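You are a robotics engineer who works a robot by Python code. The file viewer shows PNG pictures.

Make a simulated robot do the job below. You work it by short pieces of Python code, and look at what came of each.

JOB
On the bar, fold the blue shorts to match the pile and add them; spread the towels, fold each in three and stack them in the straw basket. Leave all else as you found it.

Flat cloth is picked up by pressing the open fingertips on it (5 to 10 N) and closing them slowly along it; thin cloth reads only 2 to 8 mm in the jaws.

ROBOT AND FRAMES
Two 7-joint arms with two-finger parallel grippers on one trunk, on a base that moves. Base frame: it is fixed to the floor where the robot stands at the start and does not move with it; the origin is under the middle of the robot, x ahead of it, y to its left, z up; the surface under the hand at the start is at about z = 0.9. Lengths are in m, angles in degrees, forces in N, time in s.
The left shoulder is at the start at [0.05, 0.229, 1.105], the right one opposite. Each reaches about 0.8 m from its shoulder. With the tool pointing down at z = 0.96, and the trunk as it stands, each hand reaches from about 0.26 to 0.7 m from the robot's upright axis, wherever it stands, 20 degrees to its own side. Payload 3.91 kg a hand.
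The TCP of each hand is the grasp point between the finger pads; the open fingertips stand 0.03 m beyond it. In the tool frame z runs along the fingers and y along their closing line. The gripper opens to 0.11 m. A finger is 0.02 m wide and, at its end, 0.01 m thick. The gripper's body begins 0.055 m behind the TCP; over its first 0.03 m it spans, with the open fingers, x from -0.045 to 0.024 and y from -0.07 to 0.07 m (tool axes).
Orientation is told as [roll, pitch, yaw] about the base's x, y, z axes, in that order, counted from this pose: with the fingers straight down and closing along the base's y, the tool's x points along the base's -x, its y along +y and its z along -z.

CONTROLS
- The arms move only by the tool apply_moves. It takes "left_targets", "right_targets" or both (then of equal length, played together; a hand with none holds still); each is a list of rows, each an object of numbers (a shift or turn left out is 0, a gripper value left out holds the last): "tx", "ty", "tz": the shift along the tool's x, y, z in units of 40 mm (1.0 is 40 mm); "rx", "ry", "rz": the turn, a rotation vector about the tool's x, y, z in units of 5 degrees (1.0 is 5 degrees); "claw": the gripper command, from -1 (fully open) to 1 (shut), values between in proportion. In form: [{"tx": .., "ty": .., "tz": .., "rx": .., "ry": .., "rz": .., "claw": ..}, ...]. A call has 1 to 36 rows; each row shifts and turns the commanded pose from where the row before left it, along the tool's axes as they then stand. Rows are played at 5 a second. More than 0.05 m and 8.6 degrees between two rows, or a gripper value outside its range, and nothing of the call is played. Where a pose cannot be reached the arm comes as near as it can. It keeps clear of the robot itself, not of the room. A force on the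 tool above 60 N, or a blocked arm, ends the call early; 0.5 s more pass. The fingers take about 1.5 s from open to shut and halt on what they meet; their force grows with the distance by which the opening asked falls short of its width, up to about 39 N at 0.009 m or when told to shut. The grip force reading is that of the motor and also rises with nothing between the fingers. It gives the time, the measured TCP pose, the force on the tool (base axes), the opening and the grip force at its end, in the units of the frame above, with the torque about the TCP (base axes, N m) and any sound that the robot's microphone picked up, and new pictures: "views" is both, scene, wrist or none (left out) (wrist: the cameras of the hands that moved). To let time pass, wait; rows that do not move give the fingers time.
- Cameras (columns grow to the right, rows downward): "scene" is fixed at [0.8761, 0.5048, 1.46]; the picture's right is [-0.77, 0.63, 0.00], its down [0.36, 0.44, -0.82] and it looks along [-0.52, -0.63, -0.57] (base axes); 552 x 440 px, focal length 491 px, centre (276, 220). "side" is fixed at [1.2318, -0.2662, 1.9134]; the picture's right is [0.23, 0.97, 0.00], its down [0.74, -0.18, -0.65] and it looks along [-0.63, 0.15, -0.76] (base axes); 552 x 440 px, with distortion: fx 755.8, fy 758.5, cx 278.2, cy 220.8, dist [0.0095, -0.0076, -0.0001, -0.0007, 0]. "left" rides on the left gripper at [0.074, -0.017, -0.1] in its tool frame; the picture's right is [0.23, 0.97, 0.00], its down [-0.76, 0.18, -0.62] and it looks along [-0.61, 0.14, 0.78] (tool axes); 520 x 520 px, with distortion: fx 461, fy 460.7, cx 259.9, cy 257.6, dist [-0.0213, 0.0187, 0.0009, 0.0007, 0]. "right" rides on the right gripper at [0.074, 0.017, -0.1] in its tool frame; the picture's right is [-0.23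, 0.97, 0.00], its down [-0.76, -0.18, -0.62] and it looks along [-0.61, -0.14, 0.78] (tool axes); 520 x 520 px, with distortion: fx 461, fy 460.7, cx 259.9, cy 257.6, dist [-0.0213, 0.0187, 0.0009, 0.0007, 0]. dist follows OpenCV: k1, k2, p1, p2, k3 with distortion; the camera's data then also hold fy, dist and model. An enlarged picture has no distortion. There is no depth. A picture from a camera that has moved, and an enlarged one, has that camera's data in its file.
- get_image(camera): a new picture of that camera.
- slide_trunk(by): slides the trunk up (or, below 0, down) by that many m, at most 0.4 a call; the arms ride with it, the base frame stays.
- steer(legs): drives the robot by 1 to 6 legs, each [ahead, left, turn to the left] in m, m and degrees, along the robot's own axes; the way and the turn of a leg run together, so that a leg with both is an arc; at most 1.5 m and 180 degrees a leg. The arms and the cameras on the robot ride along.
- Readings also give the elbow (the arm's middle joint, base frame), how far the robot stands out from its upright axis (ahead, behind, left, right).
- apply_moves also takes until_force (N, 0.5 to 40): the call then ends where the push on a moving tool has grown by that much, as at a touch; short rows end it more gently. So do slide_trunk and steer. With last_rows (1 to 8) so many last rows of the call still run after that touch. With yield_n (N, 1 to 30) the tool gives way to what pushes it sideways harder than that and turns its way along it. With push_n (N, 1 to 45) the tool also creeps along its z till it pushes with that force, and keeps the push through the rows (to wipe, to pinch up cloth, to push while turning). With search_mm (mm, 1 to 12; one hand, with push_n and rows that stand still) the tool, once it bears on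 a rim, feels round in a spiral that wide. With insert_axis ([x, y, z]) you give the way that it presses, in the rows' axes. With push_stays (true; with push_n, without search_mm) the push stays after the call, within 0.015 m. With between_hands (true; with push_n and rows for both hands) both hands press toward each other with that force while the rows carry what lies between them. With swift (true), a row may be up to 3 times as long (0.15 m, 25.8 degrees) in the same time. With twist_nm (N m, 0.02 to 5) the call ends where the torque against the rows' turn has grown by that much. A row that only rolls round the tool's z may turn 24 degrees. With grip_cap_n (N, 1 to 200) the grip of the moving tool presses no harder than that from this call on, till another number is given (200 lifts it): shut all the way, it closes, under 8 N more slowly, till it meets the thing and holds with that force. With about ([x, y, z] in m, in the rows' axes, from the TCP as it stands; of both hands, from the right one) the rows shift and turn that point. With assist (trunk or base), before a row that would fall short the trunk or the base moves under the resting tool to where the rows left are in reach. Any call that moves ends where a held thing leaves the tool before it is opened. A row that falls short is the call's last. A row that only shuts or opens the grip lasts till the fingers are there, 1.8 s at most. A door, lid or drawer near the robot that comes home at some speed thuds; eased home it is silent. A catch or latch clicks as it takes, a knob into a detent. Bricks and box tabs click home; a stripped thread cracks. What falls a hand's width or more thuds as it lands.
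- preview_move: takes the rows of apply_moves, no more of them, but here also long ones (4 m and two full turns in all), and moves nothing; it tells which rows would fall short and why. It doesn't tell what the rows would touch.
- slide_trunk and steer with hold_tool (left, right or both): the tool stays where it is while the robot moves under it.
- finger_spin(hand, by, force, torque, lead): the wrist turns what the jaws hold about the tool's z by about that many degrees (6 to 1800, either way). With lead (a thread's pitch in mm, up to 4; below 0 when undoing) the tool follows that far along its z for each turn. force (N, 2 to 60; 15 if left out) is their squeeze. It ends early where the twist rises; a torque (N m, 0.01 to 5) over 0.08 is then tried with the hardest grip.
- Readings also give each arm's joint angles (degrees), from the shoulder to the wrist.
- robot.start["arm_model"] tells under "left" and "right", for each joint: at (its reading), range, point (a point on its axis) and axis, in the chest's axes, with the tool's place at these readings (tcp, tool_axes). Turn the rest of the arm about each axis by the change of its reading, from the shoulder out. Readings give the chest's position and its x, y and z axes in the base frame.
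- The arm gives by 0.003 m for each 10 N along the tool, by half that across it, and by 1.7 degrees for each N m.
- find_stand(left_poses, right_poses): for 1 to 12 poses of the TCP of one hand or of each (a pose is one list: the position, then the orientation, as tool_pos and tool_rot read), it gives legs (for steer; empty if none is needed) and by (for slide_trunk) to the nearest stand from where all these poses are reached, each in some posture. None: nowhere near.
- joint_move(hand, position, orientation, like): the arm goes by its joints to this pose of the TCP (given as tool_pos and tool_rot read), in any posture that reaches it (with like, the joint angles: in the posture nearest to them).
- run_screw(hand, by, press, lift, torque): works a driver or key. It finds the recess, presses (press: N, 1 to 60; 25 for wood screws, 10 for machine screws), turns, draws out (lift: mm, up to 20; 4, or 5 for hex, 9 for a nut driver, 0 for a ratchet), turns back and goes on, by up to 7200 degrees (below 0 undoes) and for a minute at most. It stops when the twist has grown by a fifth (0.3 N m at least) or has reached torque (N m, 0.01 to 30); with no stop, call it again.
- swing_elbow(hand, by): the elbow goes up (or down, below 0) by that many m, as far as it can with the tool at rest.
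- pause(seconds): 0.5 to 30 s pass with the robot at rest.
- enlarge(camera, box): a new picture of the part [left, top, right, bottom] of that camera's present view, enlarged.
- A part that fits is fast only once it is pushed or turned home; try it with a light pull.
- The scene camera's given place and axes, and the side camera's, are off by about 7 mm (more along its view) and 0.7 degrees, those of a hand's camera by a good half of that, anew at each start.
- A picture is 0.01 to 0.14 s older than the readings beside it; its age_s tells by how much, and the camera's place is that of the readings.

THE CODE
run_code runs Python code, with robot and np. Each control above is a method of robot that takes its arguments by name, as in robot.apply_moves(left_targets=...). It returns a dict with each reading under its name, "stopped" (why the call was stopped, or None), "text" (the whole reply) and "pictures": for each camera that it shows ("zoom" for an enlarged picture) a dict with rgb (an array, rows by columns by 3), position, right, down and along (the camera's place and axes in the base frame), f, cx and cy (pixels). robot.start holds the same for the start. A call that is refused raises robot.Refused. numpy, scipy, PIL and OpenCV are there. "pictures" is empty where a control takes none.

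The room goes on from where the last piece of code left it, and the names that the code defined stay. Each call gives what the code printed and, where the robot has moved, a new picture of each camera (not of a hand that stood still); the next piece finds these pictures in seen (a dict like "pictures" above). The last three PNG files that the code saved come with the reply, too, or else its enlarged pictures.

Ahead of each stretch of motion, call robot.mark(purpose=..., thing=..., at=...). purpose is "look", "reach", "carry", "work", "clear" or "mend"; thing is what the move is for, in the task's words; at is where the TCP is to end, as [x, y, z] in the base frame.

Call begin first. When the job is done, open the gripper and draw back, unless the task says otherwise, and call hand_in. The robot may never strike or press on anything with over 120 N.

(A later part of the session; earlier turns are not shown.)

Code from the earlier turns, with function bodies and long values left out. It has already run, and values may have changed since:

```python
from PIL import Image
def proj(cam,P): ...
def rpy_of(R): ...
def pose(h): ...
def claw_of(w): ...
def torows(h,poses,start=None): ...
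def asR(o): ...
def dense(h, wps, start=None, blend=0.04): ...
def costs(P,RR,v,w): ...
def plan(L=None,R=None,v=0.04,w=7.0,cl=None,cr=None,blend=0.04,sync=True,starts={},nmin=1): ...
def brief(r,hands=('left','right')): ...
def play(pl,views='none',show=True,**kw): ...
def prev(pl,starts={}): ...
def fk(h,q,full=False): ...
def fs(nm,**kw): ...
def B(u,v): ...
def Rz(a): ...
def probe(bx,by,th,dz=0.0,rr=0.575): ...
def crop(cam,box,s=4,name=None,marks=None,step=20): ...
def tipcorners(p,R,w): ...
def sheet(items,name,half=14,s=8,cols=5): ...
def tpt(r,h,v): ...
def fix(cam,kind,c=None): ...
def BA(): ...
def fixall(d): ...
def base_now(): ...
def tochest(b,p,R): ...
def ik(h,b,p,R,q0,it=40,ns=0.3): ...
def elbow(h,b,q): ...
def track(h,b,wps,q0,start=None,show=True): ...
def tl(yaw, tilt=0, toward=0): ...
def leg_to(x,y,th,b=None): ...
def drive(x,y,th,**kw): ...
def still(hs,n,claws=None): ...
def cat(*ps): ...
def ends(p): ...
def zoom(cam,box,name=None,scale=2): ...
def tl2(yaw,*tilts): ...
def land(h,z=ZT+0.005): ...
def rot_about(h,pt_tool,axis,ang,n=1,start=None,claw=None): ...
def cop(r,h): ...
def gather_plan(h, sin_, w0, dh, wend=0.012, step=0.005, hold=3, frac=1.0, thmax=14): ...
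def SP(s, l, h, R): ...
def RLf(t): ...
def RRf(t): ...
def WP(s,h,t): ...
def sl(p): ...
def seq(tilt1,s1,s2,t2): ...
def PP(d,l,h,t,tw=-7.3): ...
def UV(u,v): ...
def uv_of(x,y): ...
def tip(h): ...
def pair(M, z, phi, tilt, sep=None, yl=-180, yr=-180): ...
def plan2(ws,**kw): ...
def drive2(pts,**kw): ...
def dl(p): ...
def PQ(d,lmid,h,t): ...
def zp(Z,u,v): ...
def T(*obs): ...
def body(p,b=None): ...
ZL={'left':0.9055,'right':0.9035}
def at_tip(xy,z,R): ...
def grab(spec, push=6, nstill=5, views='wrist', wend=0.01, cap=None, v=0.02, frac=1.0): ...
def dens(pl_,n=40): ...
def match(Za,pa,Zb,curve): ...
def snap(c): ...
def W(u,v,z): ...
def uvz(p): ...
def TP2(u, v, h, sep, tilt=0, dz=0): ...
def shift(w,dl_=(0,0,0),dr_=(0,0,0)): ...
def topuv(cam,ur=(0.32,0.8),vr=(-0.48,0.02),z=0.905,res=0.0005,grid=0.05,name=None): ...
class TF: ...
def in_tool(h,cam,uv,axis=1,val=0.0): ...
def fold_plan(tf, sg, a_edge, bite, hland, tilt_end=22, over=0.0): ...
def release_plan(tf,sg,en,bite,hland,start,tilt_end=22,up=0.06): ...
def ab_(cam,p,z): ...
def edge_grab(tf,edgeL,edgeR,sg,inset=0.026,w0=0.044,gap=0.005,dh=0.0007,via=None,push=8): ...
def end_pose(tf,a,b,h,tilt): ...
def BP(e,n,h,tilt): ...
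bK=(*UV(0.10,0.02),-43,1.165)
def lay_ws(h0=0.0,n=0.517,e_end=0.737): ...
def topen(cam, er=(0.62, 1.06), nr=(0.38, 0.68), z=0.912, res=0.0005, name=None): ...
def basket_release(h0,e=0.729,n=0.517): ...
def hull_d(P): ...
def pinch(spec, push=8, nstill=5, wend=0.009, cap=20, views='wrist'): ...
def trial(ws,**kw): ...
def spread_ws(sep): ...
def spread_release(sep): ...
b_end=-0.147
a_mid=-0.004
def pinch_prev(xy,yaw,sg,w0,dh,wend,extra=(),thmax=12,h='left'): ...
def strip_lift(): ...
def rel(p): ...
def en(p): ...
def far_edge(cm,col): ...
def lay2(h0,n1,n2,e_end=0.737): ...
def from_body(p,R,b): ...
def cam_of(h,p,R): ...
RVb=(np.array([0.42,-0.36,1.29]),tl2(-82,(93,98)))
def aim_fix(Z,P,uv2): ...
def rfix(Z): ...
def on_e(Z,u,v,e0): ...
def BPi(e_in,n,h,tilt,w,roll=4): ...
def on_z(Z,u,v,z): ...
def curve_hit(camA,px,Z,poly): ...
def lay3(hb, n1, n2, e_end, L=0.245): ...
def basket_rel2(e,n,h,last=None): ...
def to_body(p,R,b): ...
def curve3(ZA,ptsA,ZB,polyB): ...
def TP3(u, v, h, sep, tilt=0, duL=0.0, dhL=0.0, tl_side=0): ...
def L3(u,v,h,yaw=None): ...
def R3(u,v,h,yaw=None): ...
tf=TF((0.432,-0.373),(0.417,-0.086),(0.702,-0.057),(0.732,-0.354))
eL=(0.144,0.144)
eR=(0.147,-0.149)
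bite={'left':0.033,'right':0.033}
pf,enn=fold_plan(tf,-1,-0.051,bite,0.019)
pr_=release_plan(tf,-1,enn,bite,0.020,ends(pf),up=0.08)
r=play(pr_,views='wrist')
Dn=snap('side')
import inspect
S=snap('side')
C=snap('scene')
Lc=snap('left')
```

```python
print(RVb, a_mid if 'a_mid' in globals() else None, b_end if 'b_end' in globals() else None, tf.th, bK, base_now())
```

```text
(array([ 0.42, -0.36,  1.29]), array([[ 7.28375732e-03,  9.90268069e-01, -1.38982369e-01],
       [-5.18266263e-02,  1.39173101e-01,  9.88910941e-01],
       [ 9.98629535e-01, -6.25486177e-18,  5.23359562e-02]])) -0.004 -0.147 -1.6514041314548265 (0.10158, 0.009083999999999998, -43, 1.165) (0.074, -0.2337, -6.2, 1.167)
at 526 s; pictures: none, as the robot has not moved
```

```python
a_mid=-0.001; b_end=-0.148
topuv(S,ur=(0.44,0.70),vr=(-0.42,-0.03),z=0.915,name='t.png')
for a,b in((-0.054,-0.148),(0.052,-0.148),(-0.054,0.15),(0.052,0.15)): print(a,b,np.round(uv_of(*tf.xy(a,b)[:2]),3))
wl=[at_tip(tf.xy(-0.04,0.04),ZL['left']+0.09,tl2(tf.th-60)),at_tip(tf.xy(a_mid,b_end+0.021),ZL['left']+0.06,tl2(tf.th))]
RV=from_body(*RVb,base_now()); print(RV[0],rpy_of(RV[1]))
pl=plan(L=wl,R=[RV],v=0.035,cl=claw_of(0.055),cr=claw_of(0.045))
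r=prev(pl)
for i in range(0,len(pl['left']),2): print(i,np.round(pl['left'][i][0],3),np.round(pl['right'][i][0],3))
```

```text
-0.054 -0.148 [ 0.529 -0.369]
0.052 -0.148 [ 0.634 -0.361]
-0.054 0.15 [ 0.505 -0.072]
0.052 0.15 [ 0.611 -0.064]
[ 0.45266364 -0.63695408  1.29      ] [180.   87.   91.8]
15 rows: every row is in reach
0 [ 0.477 -0.167  1.016] [ 0.467 -0.407  1.023]
2 [ 0.49  -0.2    1.021] [ 0.465 -0.441  1.063]
4 [ 0.503 -0.234  1.023] [ 0.463 -0.475  1.102]
6 [ 0.512 -0.27   1.02 ] [ 0.461 -0.509  1.142]
8 [ 0.519 -0.306  1.013] [ 0.459 -0.543  1.181]
10 [ 0.526 -0.342  1.007] [ 0.456 -0.577  1.221]
12 [ 0.534 -0.378  1.   ] [ 0.454 -0.611  1.26 ]
14 [ 0.539 -0.405  0.996] [ 0.453 -0.637  1.29 ]
at 526 s; pictures: scene, side, t.png
```

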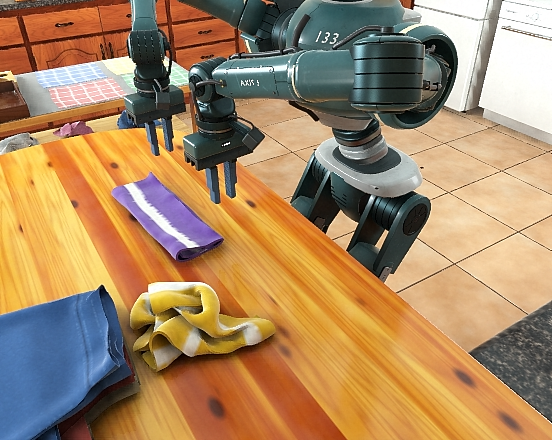

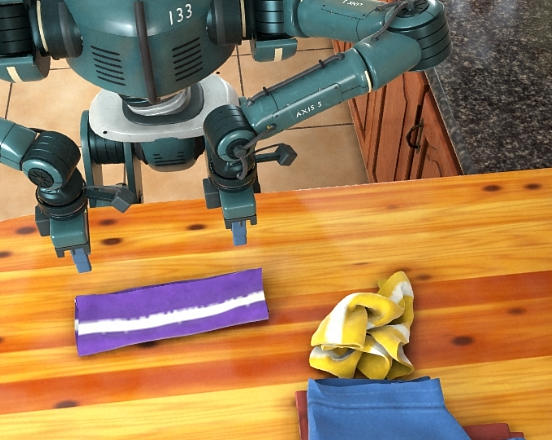

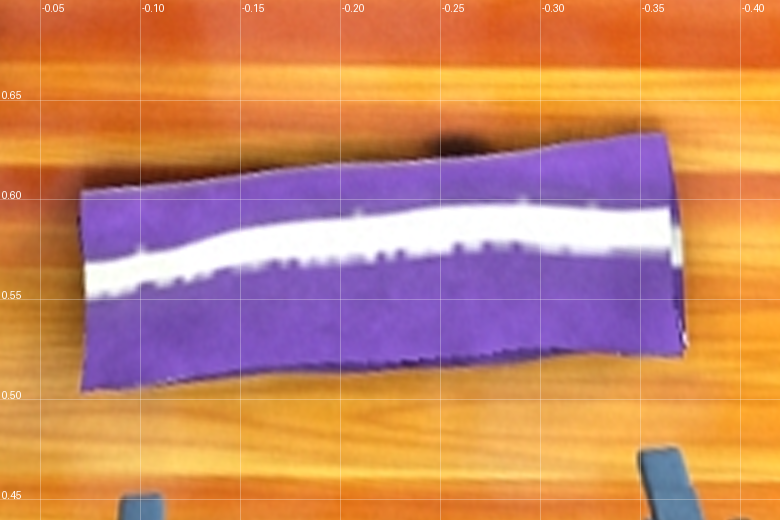

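```python
a_mid=-0.003
wl=[at_tip(tf.xy(-0.04,0.04),ZL['left']+0.09,tl2(tf.th-60)),at_tip(tf.xy(a_mid,b_end+0.021),ZL['left']+0.06,tl2(tf.th))]
pl=plan(L=wl,R=[RV],v=0.035,cl=claw_of(0.055),cr=claw_of(0.045))
robot.mark(purpose='reach',thing='folded purple towel',at=np.round(wl[-1][0],3).tolist())
r=play(pl,views='wrist')
Lc=snap('left')
crop(Lc,(60,60,460,400),s=3,name='l.png',marks=proj(Lc,land('left',0.912))[0])
pinch_prev(tf.xy(a_mid,b_end+0.021)[:2],tf.th,1,0.055,0.006,0.014,extra=((1.5,tf.th),))
```

```text
t=529.4 stopped=None
 left p=[0.5377, -0.4044, 0.9956] r=[-0.1, 0.2, -1.4] F=[0.1, -0.4, 0.4] w=0.0547 g=0.1 j=[107, -14, -114, 57, 120, -77, 69]
 right p=[0.4522, -0.6367, 1.2902] r=[-173.0, 87.1, 98.5] F=[1.3, 1.2, -1.0] w=0.0448 g=0.0 j=[112, 72, -98, 71, 7, 99, -75]
 base [0.074, -0.2337, -6.2] chest [0.0741, -0.2323, 1.1677]
  > left joints allow a turn about the tool's z of: [240.0, -110.0]
  > right joints allow a turn about the tool's z of: [260.0, -100.0]
  > stops so far: 2, the hardest at 105 N
every row is in reach
at 529 s; pictures: scene, right, left, side, l.png
```

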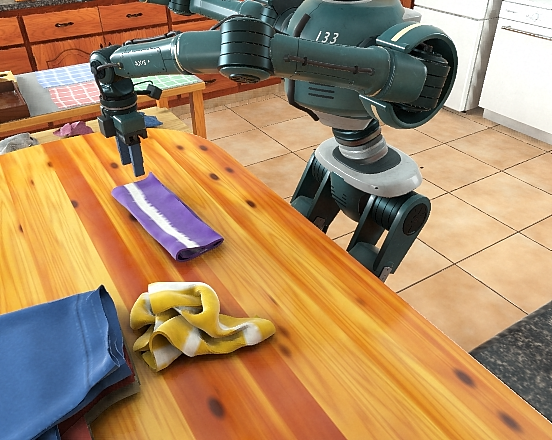

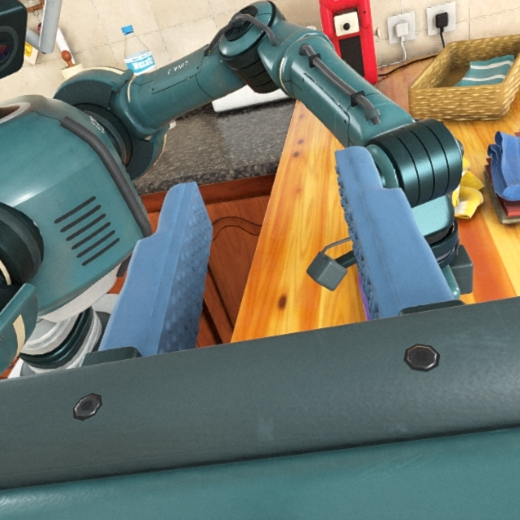

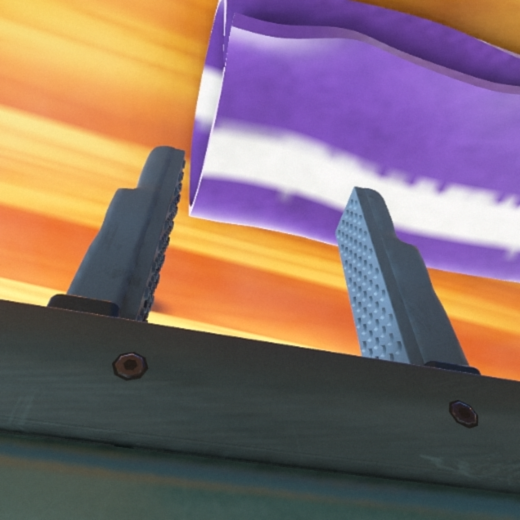

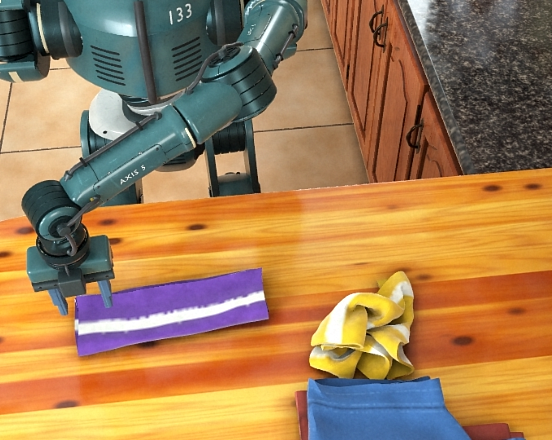

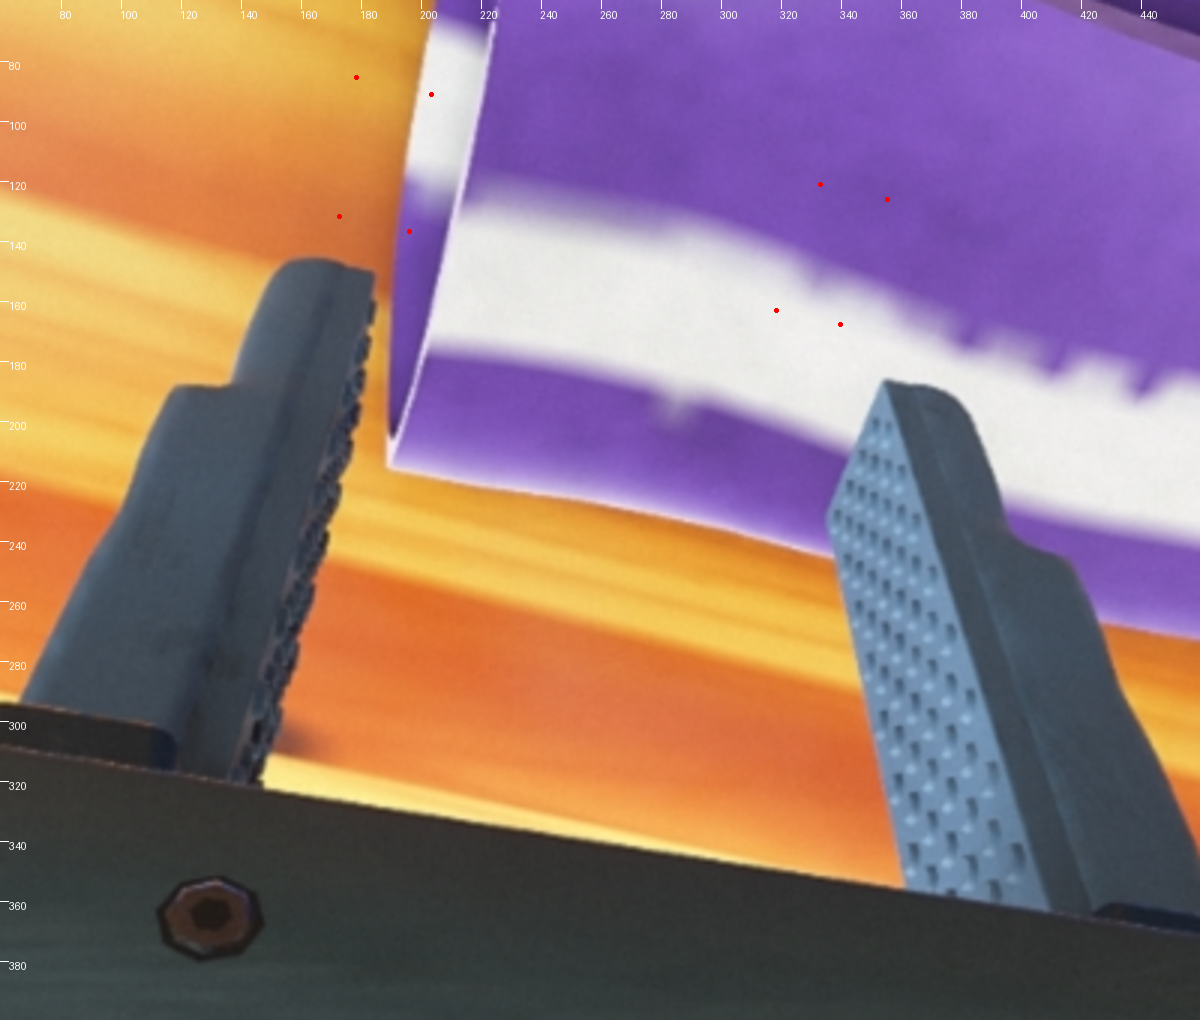

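```python
for nm,p,z in(('bottom edge',(198,95),0.906),('bottom edge',(193,140),0.906),('top edge',(220,95),0.915),('top edge',(212,135),0.915),('far corner',(189,215),0.912),('near corner',(222,0),0.912),('top near corner',(236,16),0.925)):
    print(nm,ab_(Lc,p,z))
print([np.round(tf.ab(c),4) for c in land('left',0.906)])
```

```text
bottom edge [-0.0083 -0.1562]
bottom edge [ 0.012  -0.1553]
top edge [-0.0136 -0.1473]
top edge [ 0.0037 -0.1475]
far corner [ 0.0476 -0.1513]
near corner [-0.0463 -0.1528]
top near corner [-0.0449 -0.1469]
[array([ 0.0074, -0.154 ]), array([ 0.0075, -0.164 ]), array([-0.0126, -0.1541]), array([-0.0125, -0.1641]), array([ 0.0072, -0.0993]), array([ 0.0072, -0.0893]), array([-0.0128, -0.0994]), array([-0.0128, -0.0894])]
at 529 s; pictures: none, as the robot has not moved
```

```python
xy=tf.xy(-0.002,-0.1312)[:2]
pinch_prev(xy,tf.th,1,0.055,0.006,0.014,extra=((1.5,tf.th),))
robot.mark(purpose='reach',thing='folded purple towel',at=[float(xy[0]),float(xy[1]),0.937])
r=grab({'left':(xy,tf.th,1,0.055,0.006,(1.5,tf.th))},push=8,wend=0.014,cap=20,v=0.012)
```

```text
every row is in reach
t=534.9 stopped=None
 left p=[0.5387, -0.3944, 0.9413] r=[11.8, -2.0, -1.8] F=[0.5, -3.2, 9.0] w=0.0115 g=18.5 j=[99, -21, -117, 49, 110, -84, 70]
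 base [0.074, -0.2337, -6.2] chest [0.0738, -0.2324, 1.1679]
  > left joints allow a turn about the tool's z of: [240.0, -100.0]
  > stops so far: 2, the hardest at 105 N
at 535 s; pictures: scene, left, side
```

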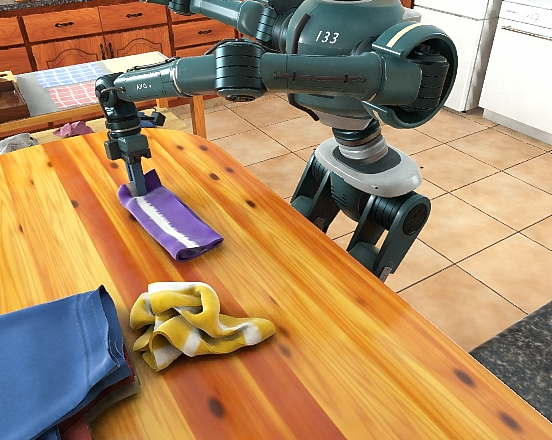

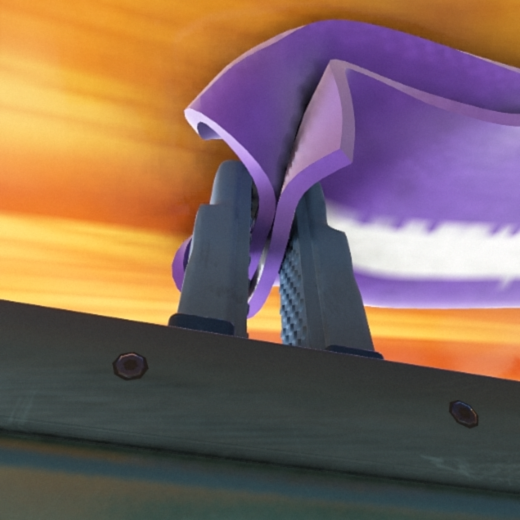

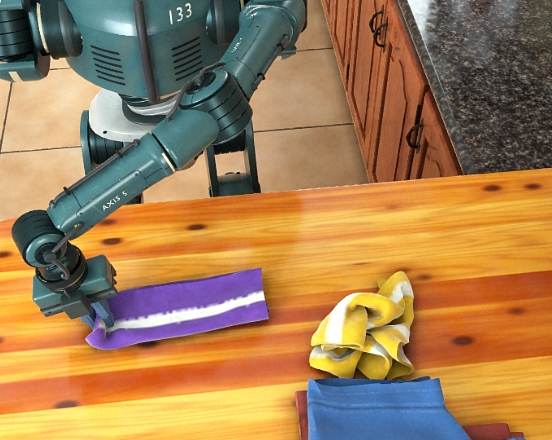

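```python
ws=strip_lift(); pl=plan(L=ws,v=0.028,cl=1,blend=0.05); r=prev(pl); assert 'short' not in r['text']
robot.mark(purpose='carry',thing='folded purple towel',at=np.round(ws[-1][0],3).tolist())
r=play(pl,views='wrist')
Rc=snap('right'); Image.fromarray(Rc['rgb']).resize((1040,1040),Image.LANCZOS).save('r.png')
```

```text
21 rows: every row is in reach
t=539.6 stopped=None
 left p=[0.5204, -0.0144, 1.3008] r=[14.8, -8.8, -2.1] F=[0.4, -0.7, 0.0] w=0.0090 g=18.7 j=[148, 39, -114, 88, 116, -113, 46]
 base [0.074, -0.2337, -6.2] chest [0.0743, -0.2322, 1.1675]
  > left joints allow a turn about the tool's z of: [220.0, -140.0]
  > stops so far: 2, the hardest at 105 N
at 540 s; pictures: scene, left, side, r.png
```

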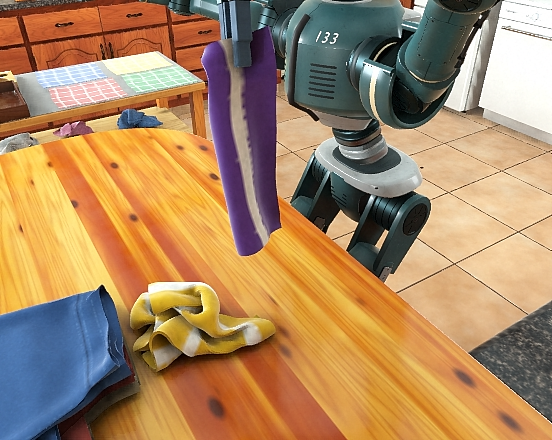

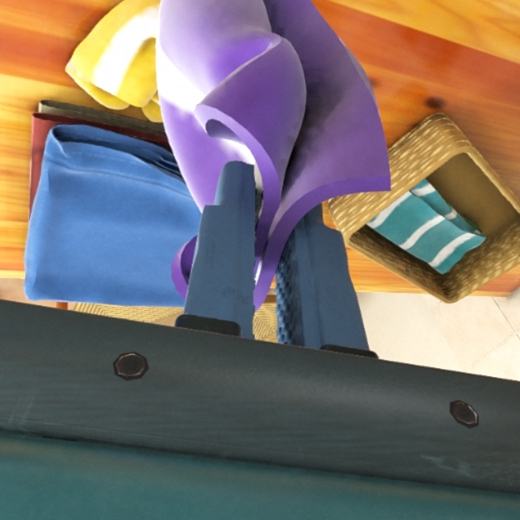

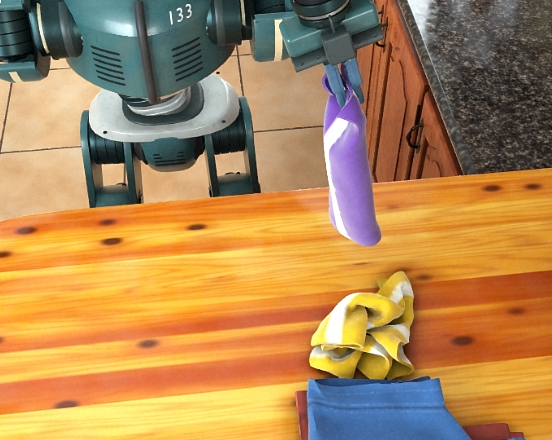

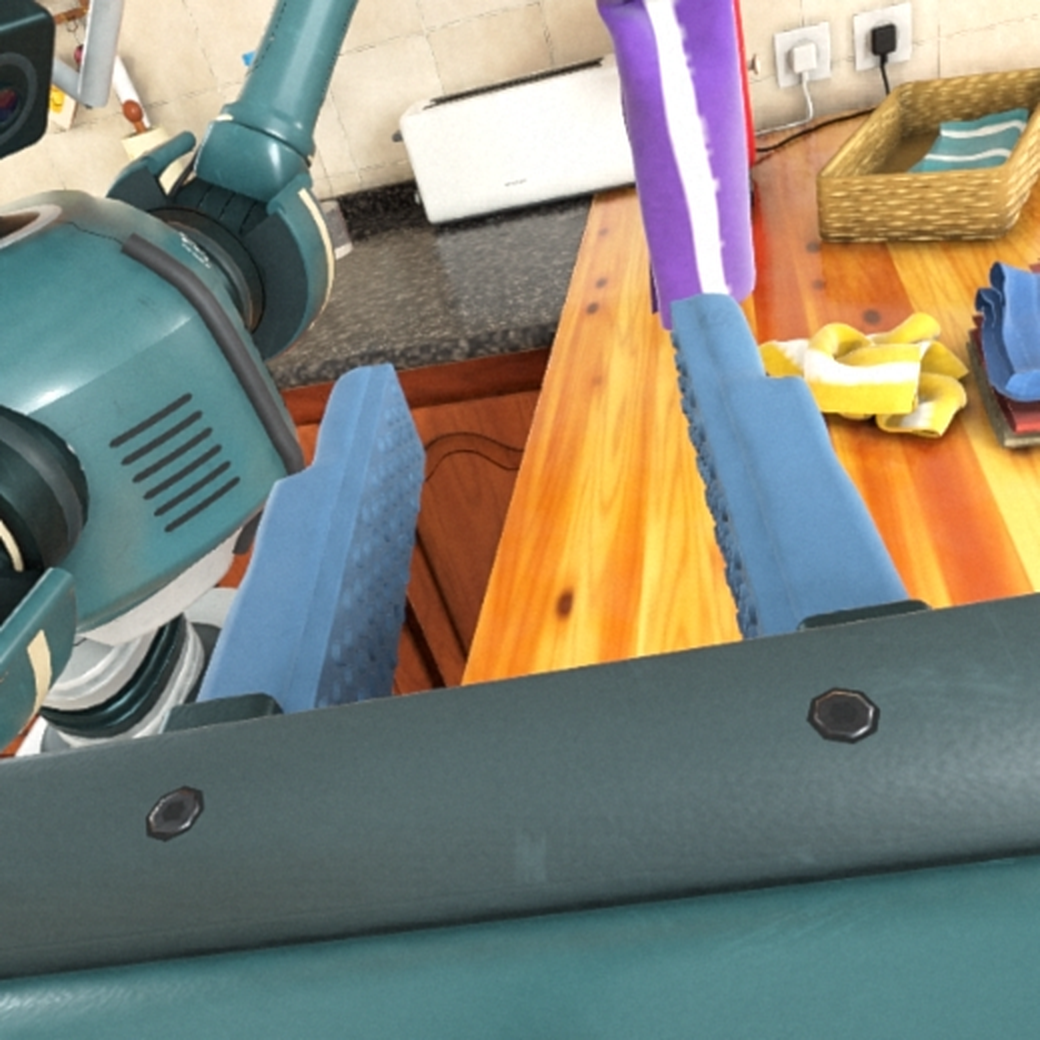

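```python
YR=rfix(zoom('right',(375,130,495,250),'yr.png'))
YS=zoom('side',(295,262,425,392),'ys.png')
YC=zoom('scene',(120,255,285,385),'yc.png')
YL=zoom('left',(55,0,185,130))
print(YR['rgb'].shape,YS['rgb'].shape,YC['rgb'].shape)
```

```text
(520, 520, 3) (443, 552, 3) (440, 552, 3)
at 541 s; pictures: yr.png, ys.png, yc.png
```

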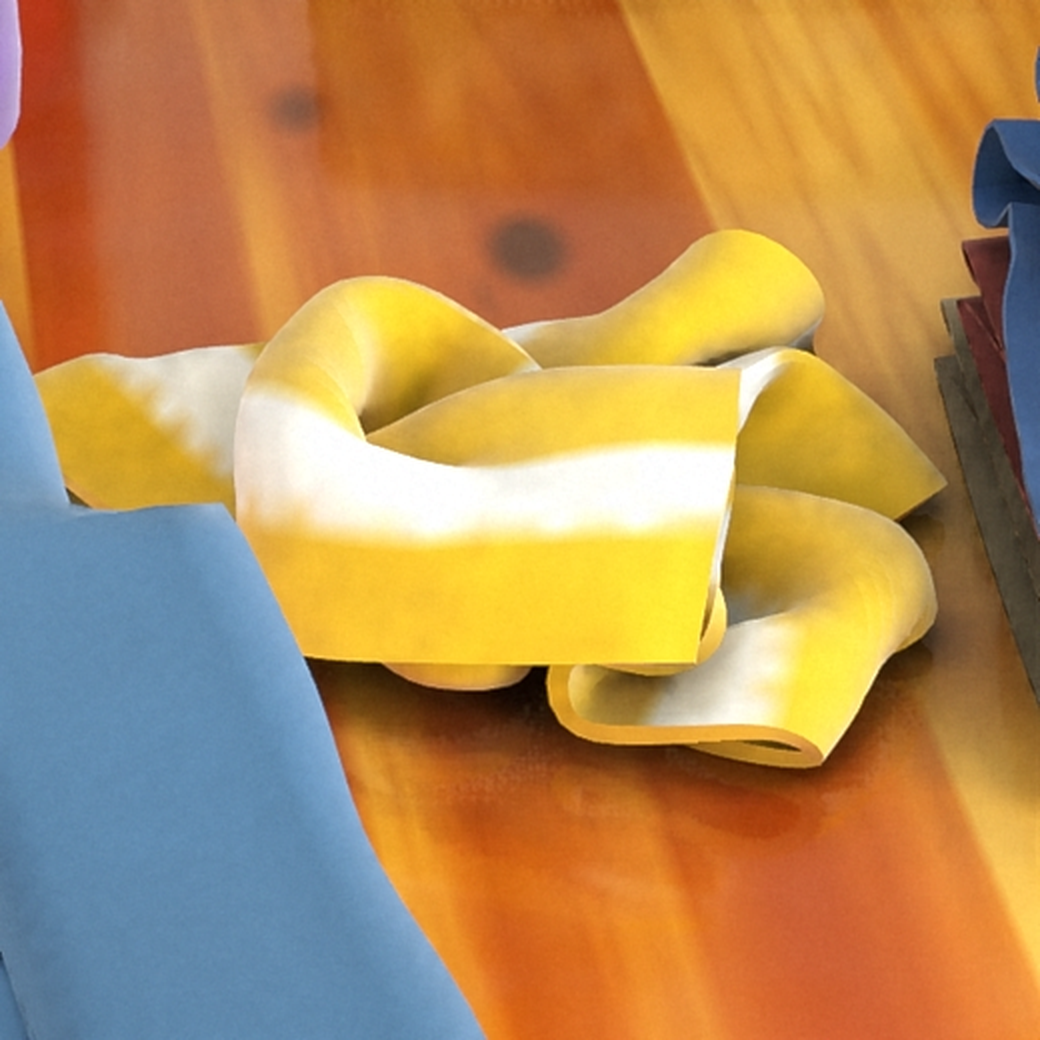

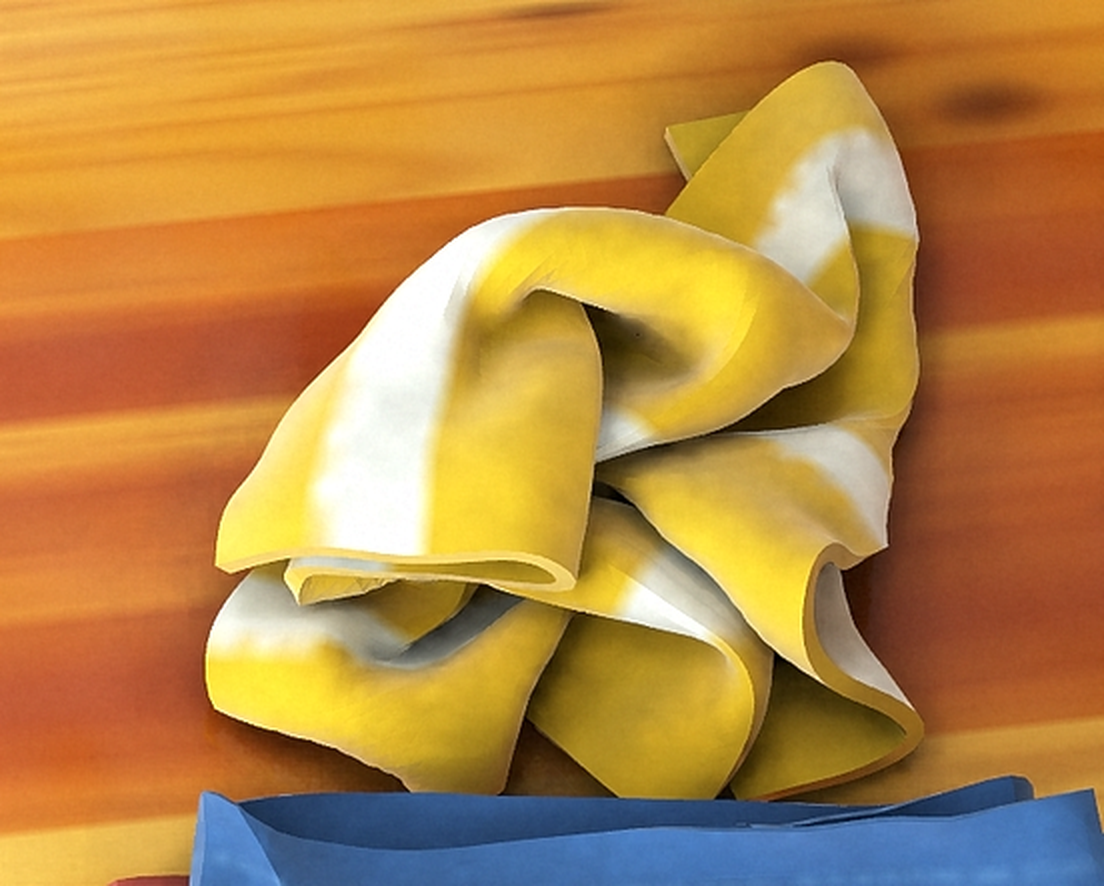

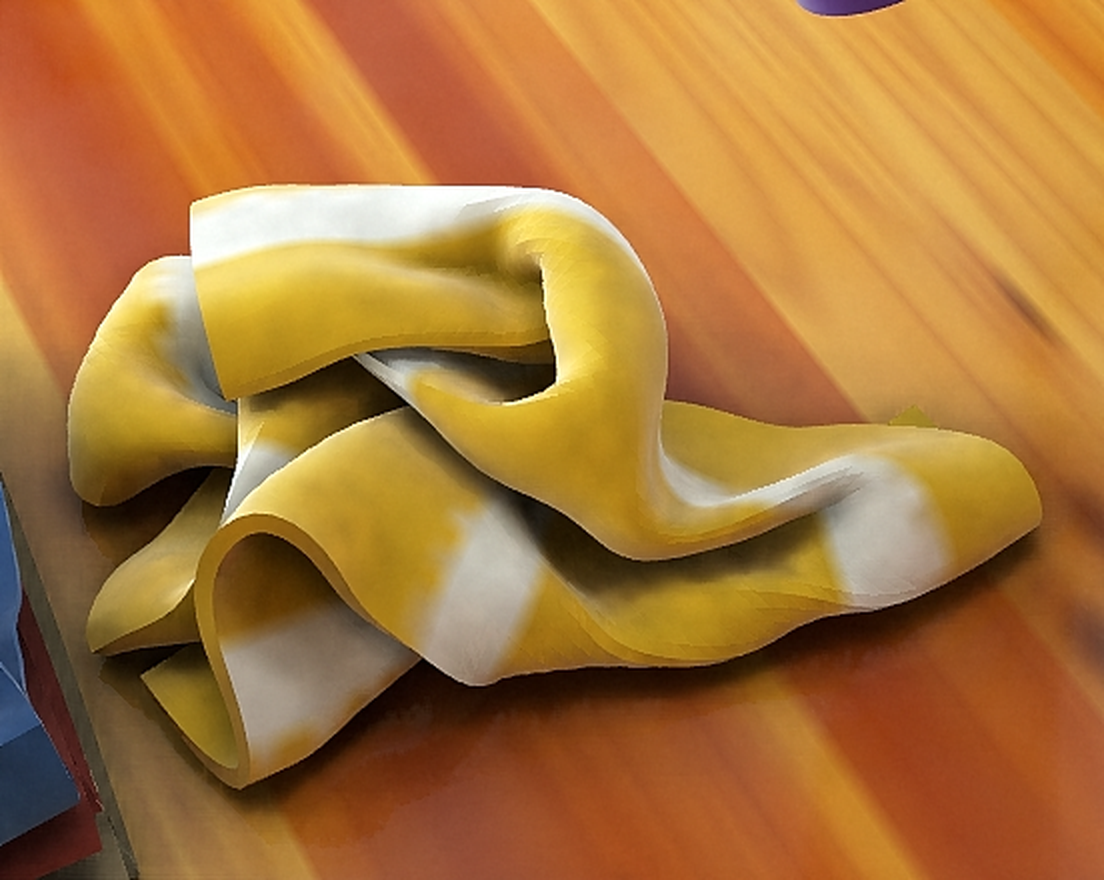

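```python
robot.mark(purpose='carry',thing='folded purple towel',at=np.round(BP(0.92,0.535,0.33,60)[0],3).tolist())
r=drive(*bK[:3])
hb=0.03
ws=[at_tip((0.80,0.17),1.27,tl2(-35,(50,52))),BP(0.86,0.535,0.37,68),BP(0.92,0.535,0.30+hb,60)]
pl=plan(L=ws,v=0.03,w=6,cl=1,blend=0.06); r=prev(pl)
for i in range(0,len(pl['left']),2):
    p,R,_=pl['left'][i]; t_=p+R@[0,0,0.03]; print(i,np.round(t_,3),np.round(en(t_),3),np.round(rpy_of(R)))
```

```text
leg [-0.0773, 0.2363, -36.8] took 4.0
t=543.6 stopped=None
 left p=[0.5916, -0.0795, 1.3004] r=[15.1, -9.1, -38.7] F=[-0.3, -0.4, -0.1] w=0.0090 g=18.2 j=[148, 39, -114, 88, 115, -113, 46]
 right p=[0.1645, -0.5378, 1.2903] r=[-172.5, 87.2, 62.3] F=[2.0, 0.3, -0.7] w=0.0448 g=0.1 j=[112, 72, -98, 71, 7, 99, -75]
 base [0.1023, 0.0116, -42.9] chest [0.1038, 0.0123, 1.1673]
  > stops so far: 2, the hardest at 105 N
 stands out [0.49, 0.3, 0.48, 0.59]
24 rows: every row is in reach
0 [ 0.61  -0.064  1.271] [0.25  0.56  1.272] [ 17.  -9. -39.]
2 [ 0.65  -0.015  1.27 ] [0.312 0.57  1.27 ] [ 24.  -7. -38.]
4 [0.689 0.034 1.27 ] [0.374 0.58  1.27 ] [ 31.  -6. -38.]
6 [0.729 0.082 1.27 ] [0.436 0.59  1.27 ] [ 37.  -5. -37.]
8 [0.768 0.131 1.27 ] [0.497 0.6   1.27 ] [ 44.  -3. -37.]
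10 [0.8   0.183 1.271] [0.559 0.601 1.271] [ 51.  -2. -36.]
12 [0.821 0.24  1.272] [0.619 0.591 1.272] [ 54.  -2. -35.]
14 [0.839 0.298 1.273] [0.678 0.578 1.273] [ 57.  -1. -34.]
16 [0.857 0.356 1.275] [0.737 0.564 1.275] [ 61.  -1. -32.]
18 [0.874 0.414 1.276] [0.796 0.55  1.276] [ 64.  -0. -31.]
20 [0.893 0.472 1.273] [0.855 0.538 1.273] [ 68.   0. -30.]
22 [0.917 0.518 1.246] [0.908 0.535 1.246] [ 62.  -0. -30.]
at 544 s; pictures: scene, right, left, side
```

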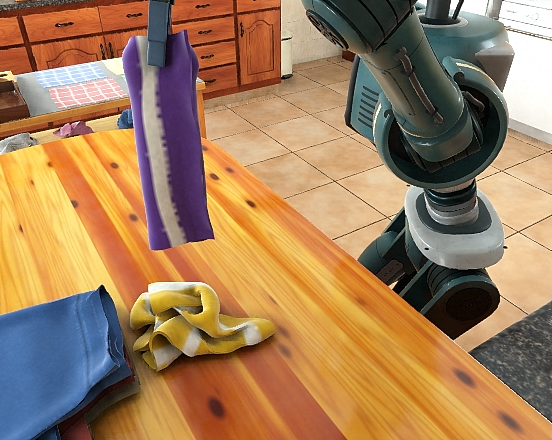

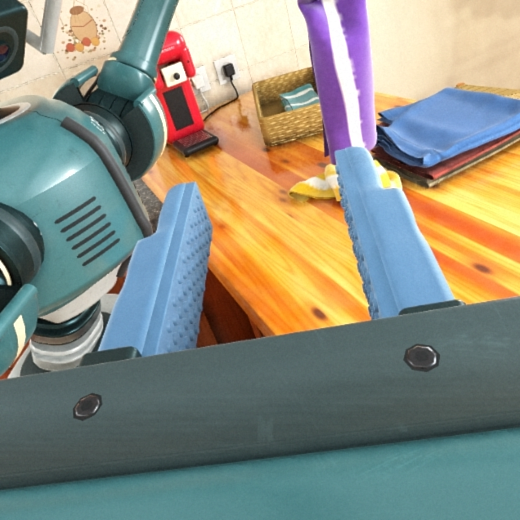

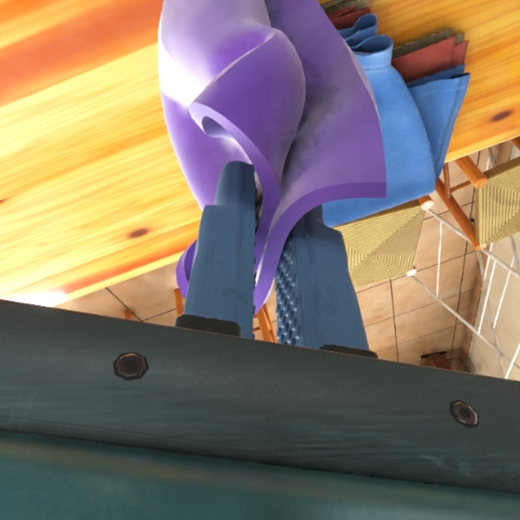

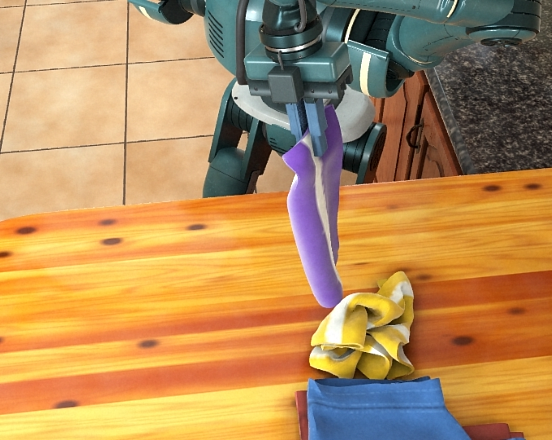

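```python
r=play(pl,views='wrist')
c_=(303,104)
Z=rfix(zoom('right',(c_[0]-55,c_[1]-92,c_[0]+55,c_[1]+18),'z.png'))
Lc=snap('left'); Image.fromarray(Lc['rgb']).resize((1040,1040),Image.LANCZOS).save('l.png')
print(en(tip('left')))
```

```text
t=549.9 stopped=None
 left p=[0.9098, 0.5071, 1.2532] r=[60.2, 0.3, -30.2] F=[-0.1, -1.3, 0.4] w=0.0090 g=17.7 j=[138, 73, -115, 28, 30, -72, -40]
 base [0.1024, 0.0119, -42.9] chest [0.1035, 0.0127, 1.1662]
  > left joints allow a turn about the tool's z of: [130.0, -210.0]
  > stops so far: 2, the hardest at 105 N
[0.9201 0.5344 1.2383]
at 551 s; pictures: scene, left, side, z.png, l.png
```

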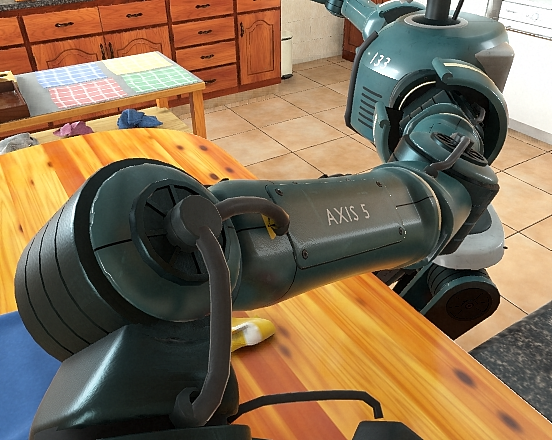

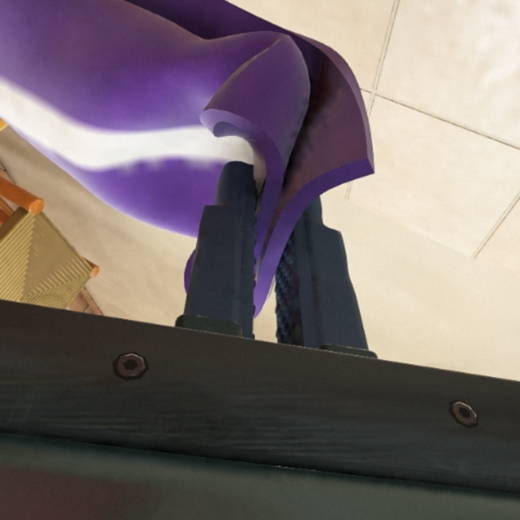

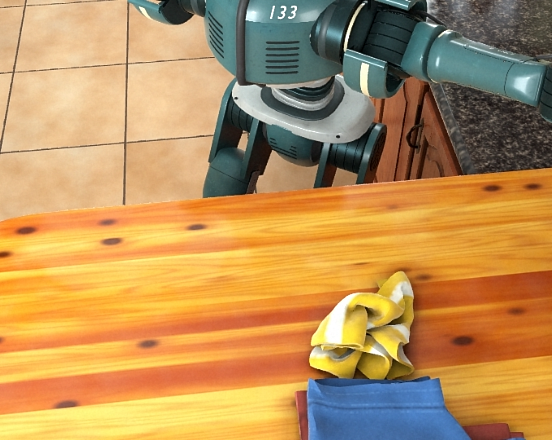

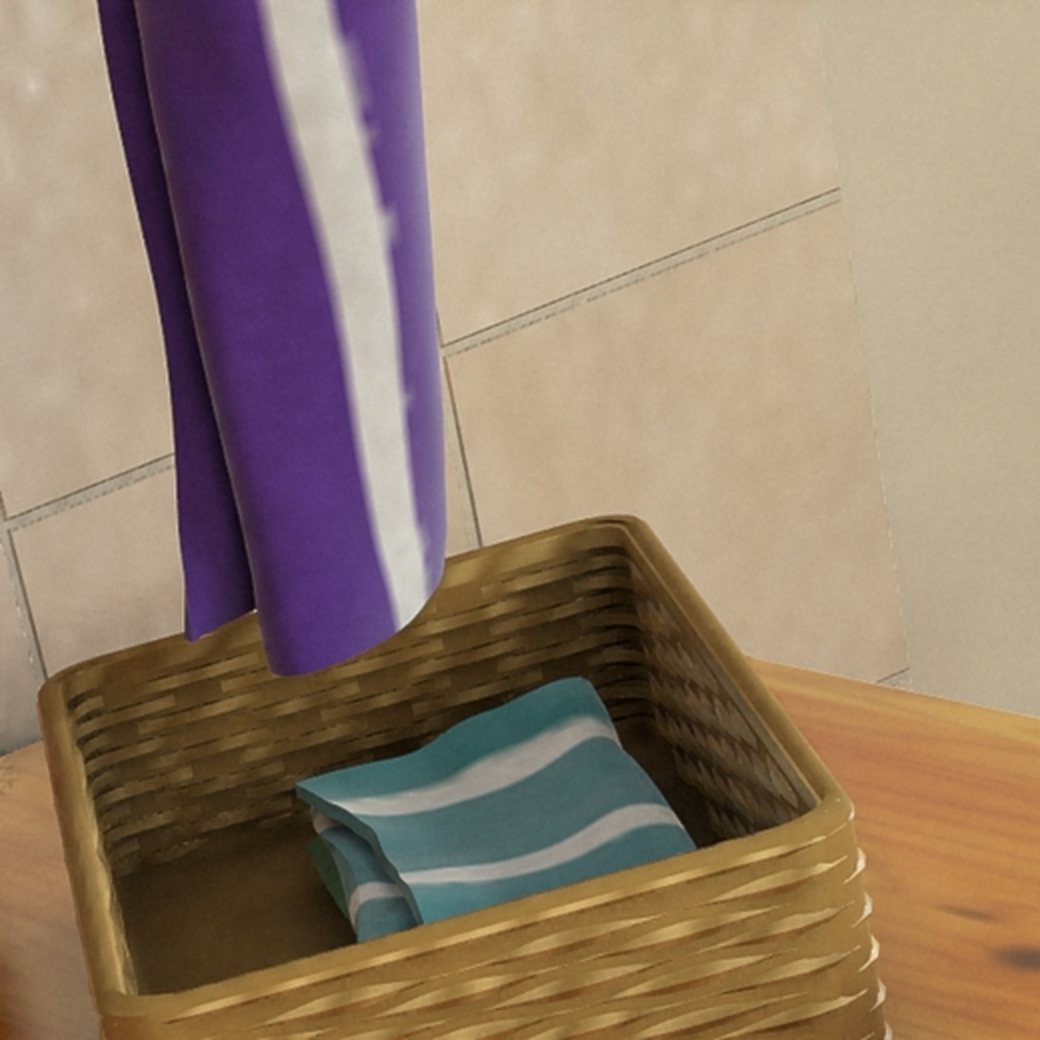

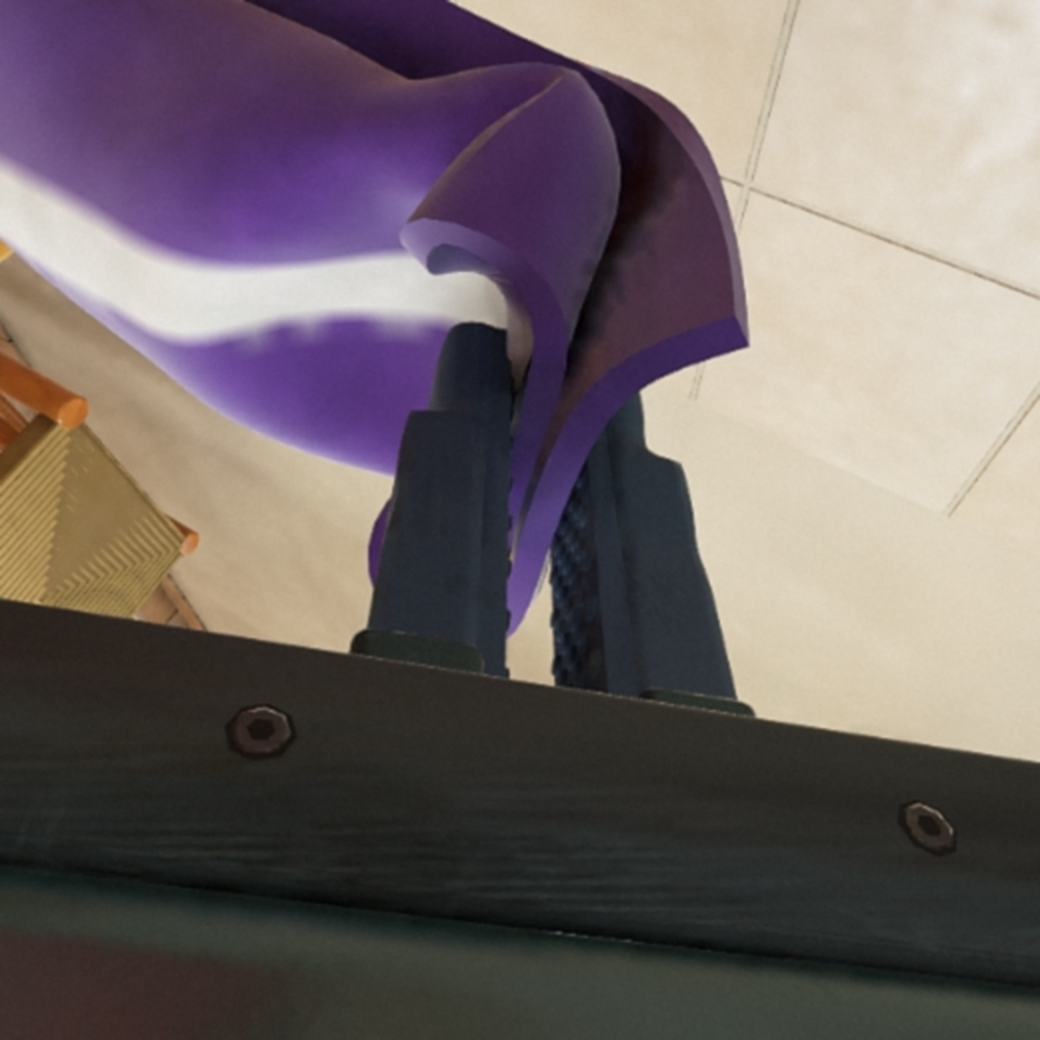

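```python
print('cam',en(Z['position']))
for nm,p in(('flap corner',(187,638)),('fold1 L',(268,668)),('bottom mid',(340,661)),('right',(443,572)),('right up',(435,290)),('fold1 up',(190,290)),('flap up',(165,290))):
    print(nm,[on_e(Z,*p,e0) for e0 in(0.90,0.92,0.94,0.96)])
for nm,p in(('teal far L',(297,786)),('teal far R',(585,678))):
    print(nm,[on_z(Z,*p,z) for z in(0.93,0.94,0.95)])
Z2=rfix(zoom('right',(c_[0]-75,0,c_[0]+55,130),'z2.png'))
```

```text
cam [-0.4909  0.4161  1.3606]
flap corner [array([0.9   , 0.4708, 1.0108]), array([0.92  , 0.4716, 1.0058]), array([0.94  , 0.4724, 1.0008]), array([0.96  , 0.4732, 0.9958])]
fold1 L [array([0.9   , 0.4934, 0.9957]), array([0.92  , 0.4945, 0.9905]), array([0.94  , 0.4956, 0.9852]), array([0.96  , 0.4967, 0.98  ])]
bottom mid [array([0.9   , 0.5157, 0.9921]), array([0.92  , 0.5172, 0.9868]), array([0.94  , 0.5186, 0.9815]), array([0.96  , 0.52  , 0.9762])]
right [array([0.9   , 0.5522, 1.0099]), array([0.92  , 0.5542, 1.0048]), array([0.94  , 0.5561, 0.9998]), array([0.96  , 0.5581, 0.9947])]
right up [array([0.9   , 0.5652, 1.0891]), array([0.92  , 0.5673, 1.0852]), array([0.94  , 0.5695, 1.0813]), array([0.96  , 0.5716, 1.0774])]
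fold1 up [array([0.9   , 0.4939, 1.1072]), array([0.92  , 0.4951, 1.1036]), array([0.94  , 0.4962, 1.0999]), array([0.96  , 0.4973, 1.0963])]
flap up [array([0.9   , 0.4867, 1.109 ]), array([0.92  , 0.4877, 1.1054]), array([0.94  , 0.4887, 1.1018]), array([0.96  , 0.4898, 1.0982])]
teal far L [array([0.9977, 0.5002, 0.93  ]), array([0.9631, 0.4982, 0.94  ]), array([0.9285, 0.4963, 0.95  ])]
teal far R [array([1.0326, 0.6063, 0.93  ]), array([0.9972, 0.6019, 0.94  ]), array([0.9618, 0.5975, 0.95  ])]
at 551 s; pictures: z2.png
```

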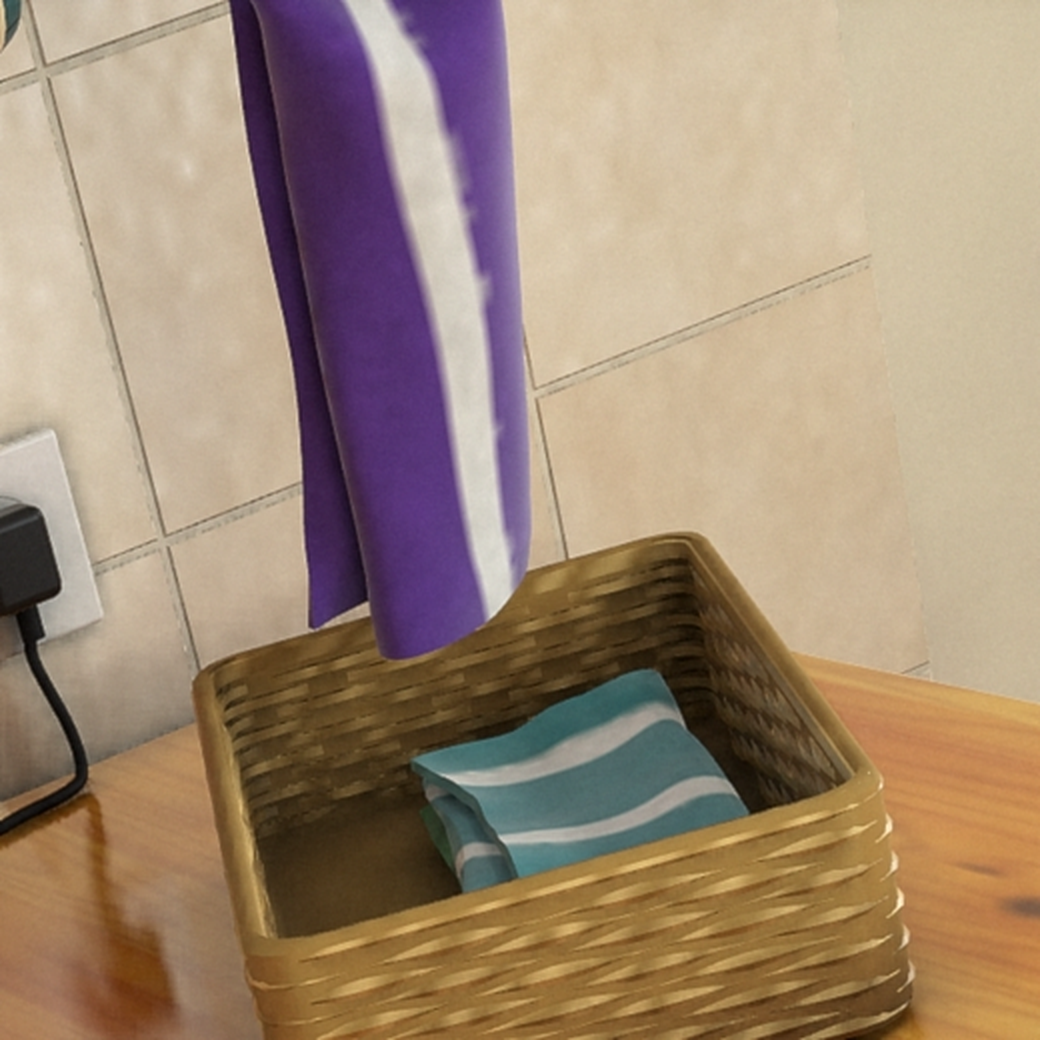

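```python
hb=0.032; n1=0.539
ws=[BP(0.955,n1,hb+0.278,63),BP(0.955,n1,hb+0.252,61),BP(0.933,n1,hb+0.236,56)]
pl=plan(L=ws,v=0.016,w=4.5,cl=1,blend=0.015); r=prev(pl); assert 'short' not in r['text']
robot.mark(purpose='carry',thing='folded purple towel',at=np.round(BP(0.734,0.545,hb+0.02,5)[0],3).tolist())
r=play(pl,views='none')
Z=rfix(zoom('right',(c_[0]-50,c_[1]-70,c_[0]+40,c_[1]+20),'z.png'))
print(en(tip('left')))
```

```text
7 rows: left hand would fall short: row 3 (row 3: the arm is stretched; short by 0.009 m and 0.0 degrees; another posture of the arm reaches the last pose; with assist the robot looks for a place from which the rows are in reach)
Traceback (most recent call last):
  File "code203", line 4, in <module>
    pl=plan(L=ws,v=0.016,w=4.5,cl=1,blend=0.015); r=prev(pl); assert 'short' not in r['text']
                                                                     ^^^^^^^^^^^^^^^^^^^^^^^^
AssertionError
at 551 s; pictures: scene, side
```

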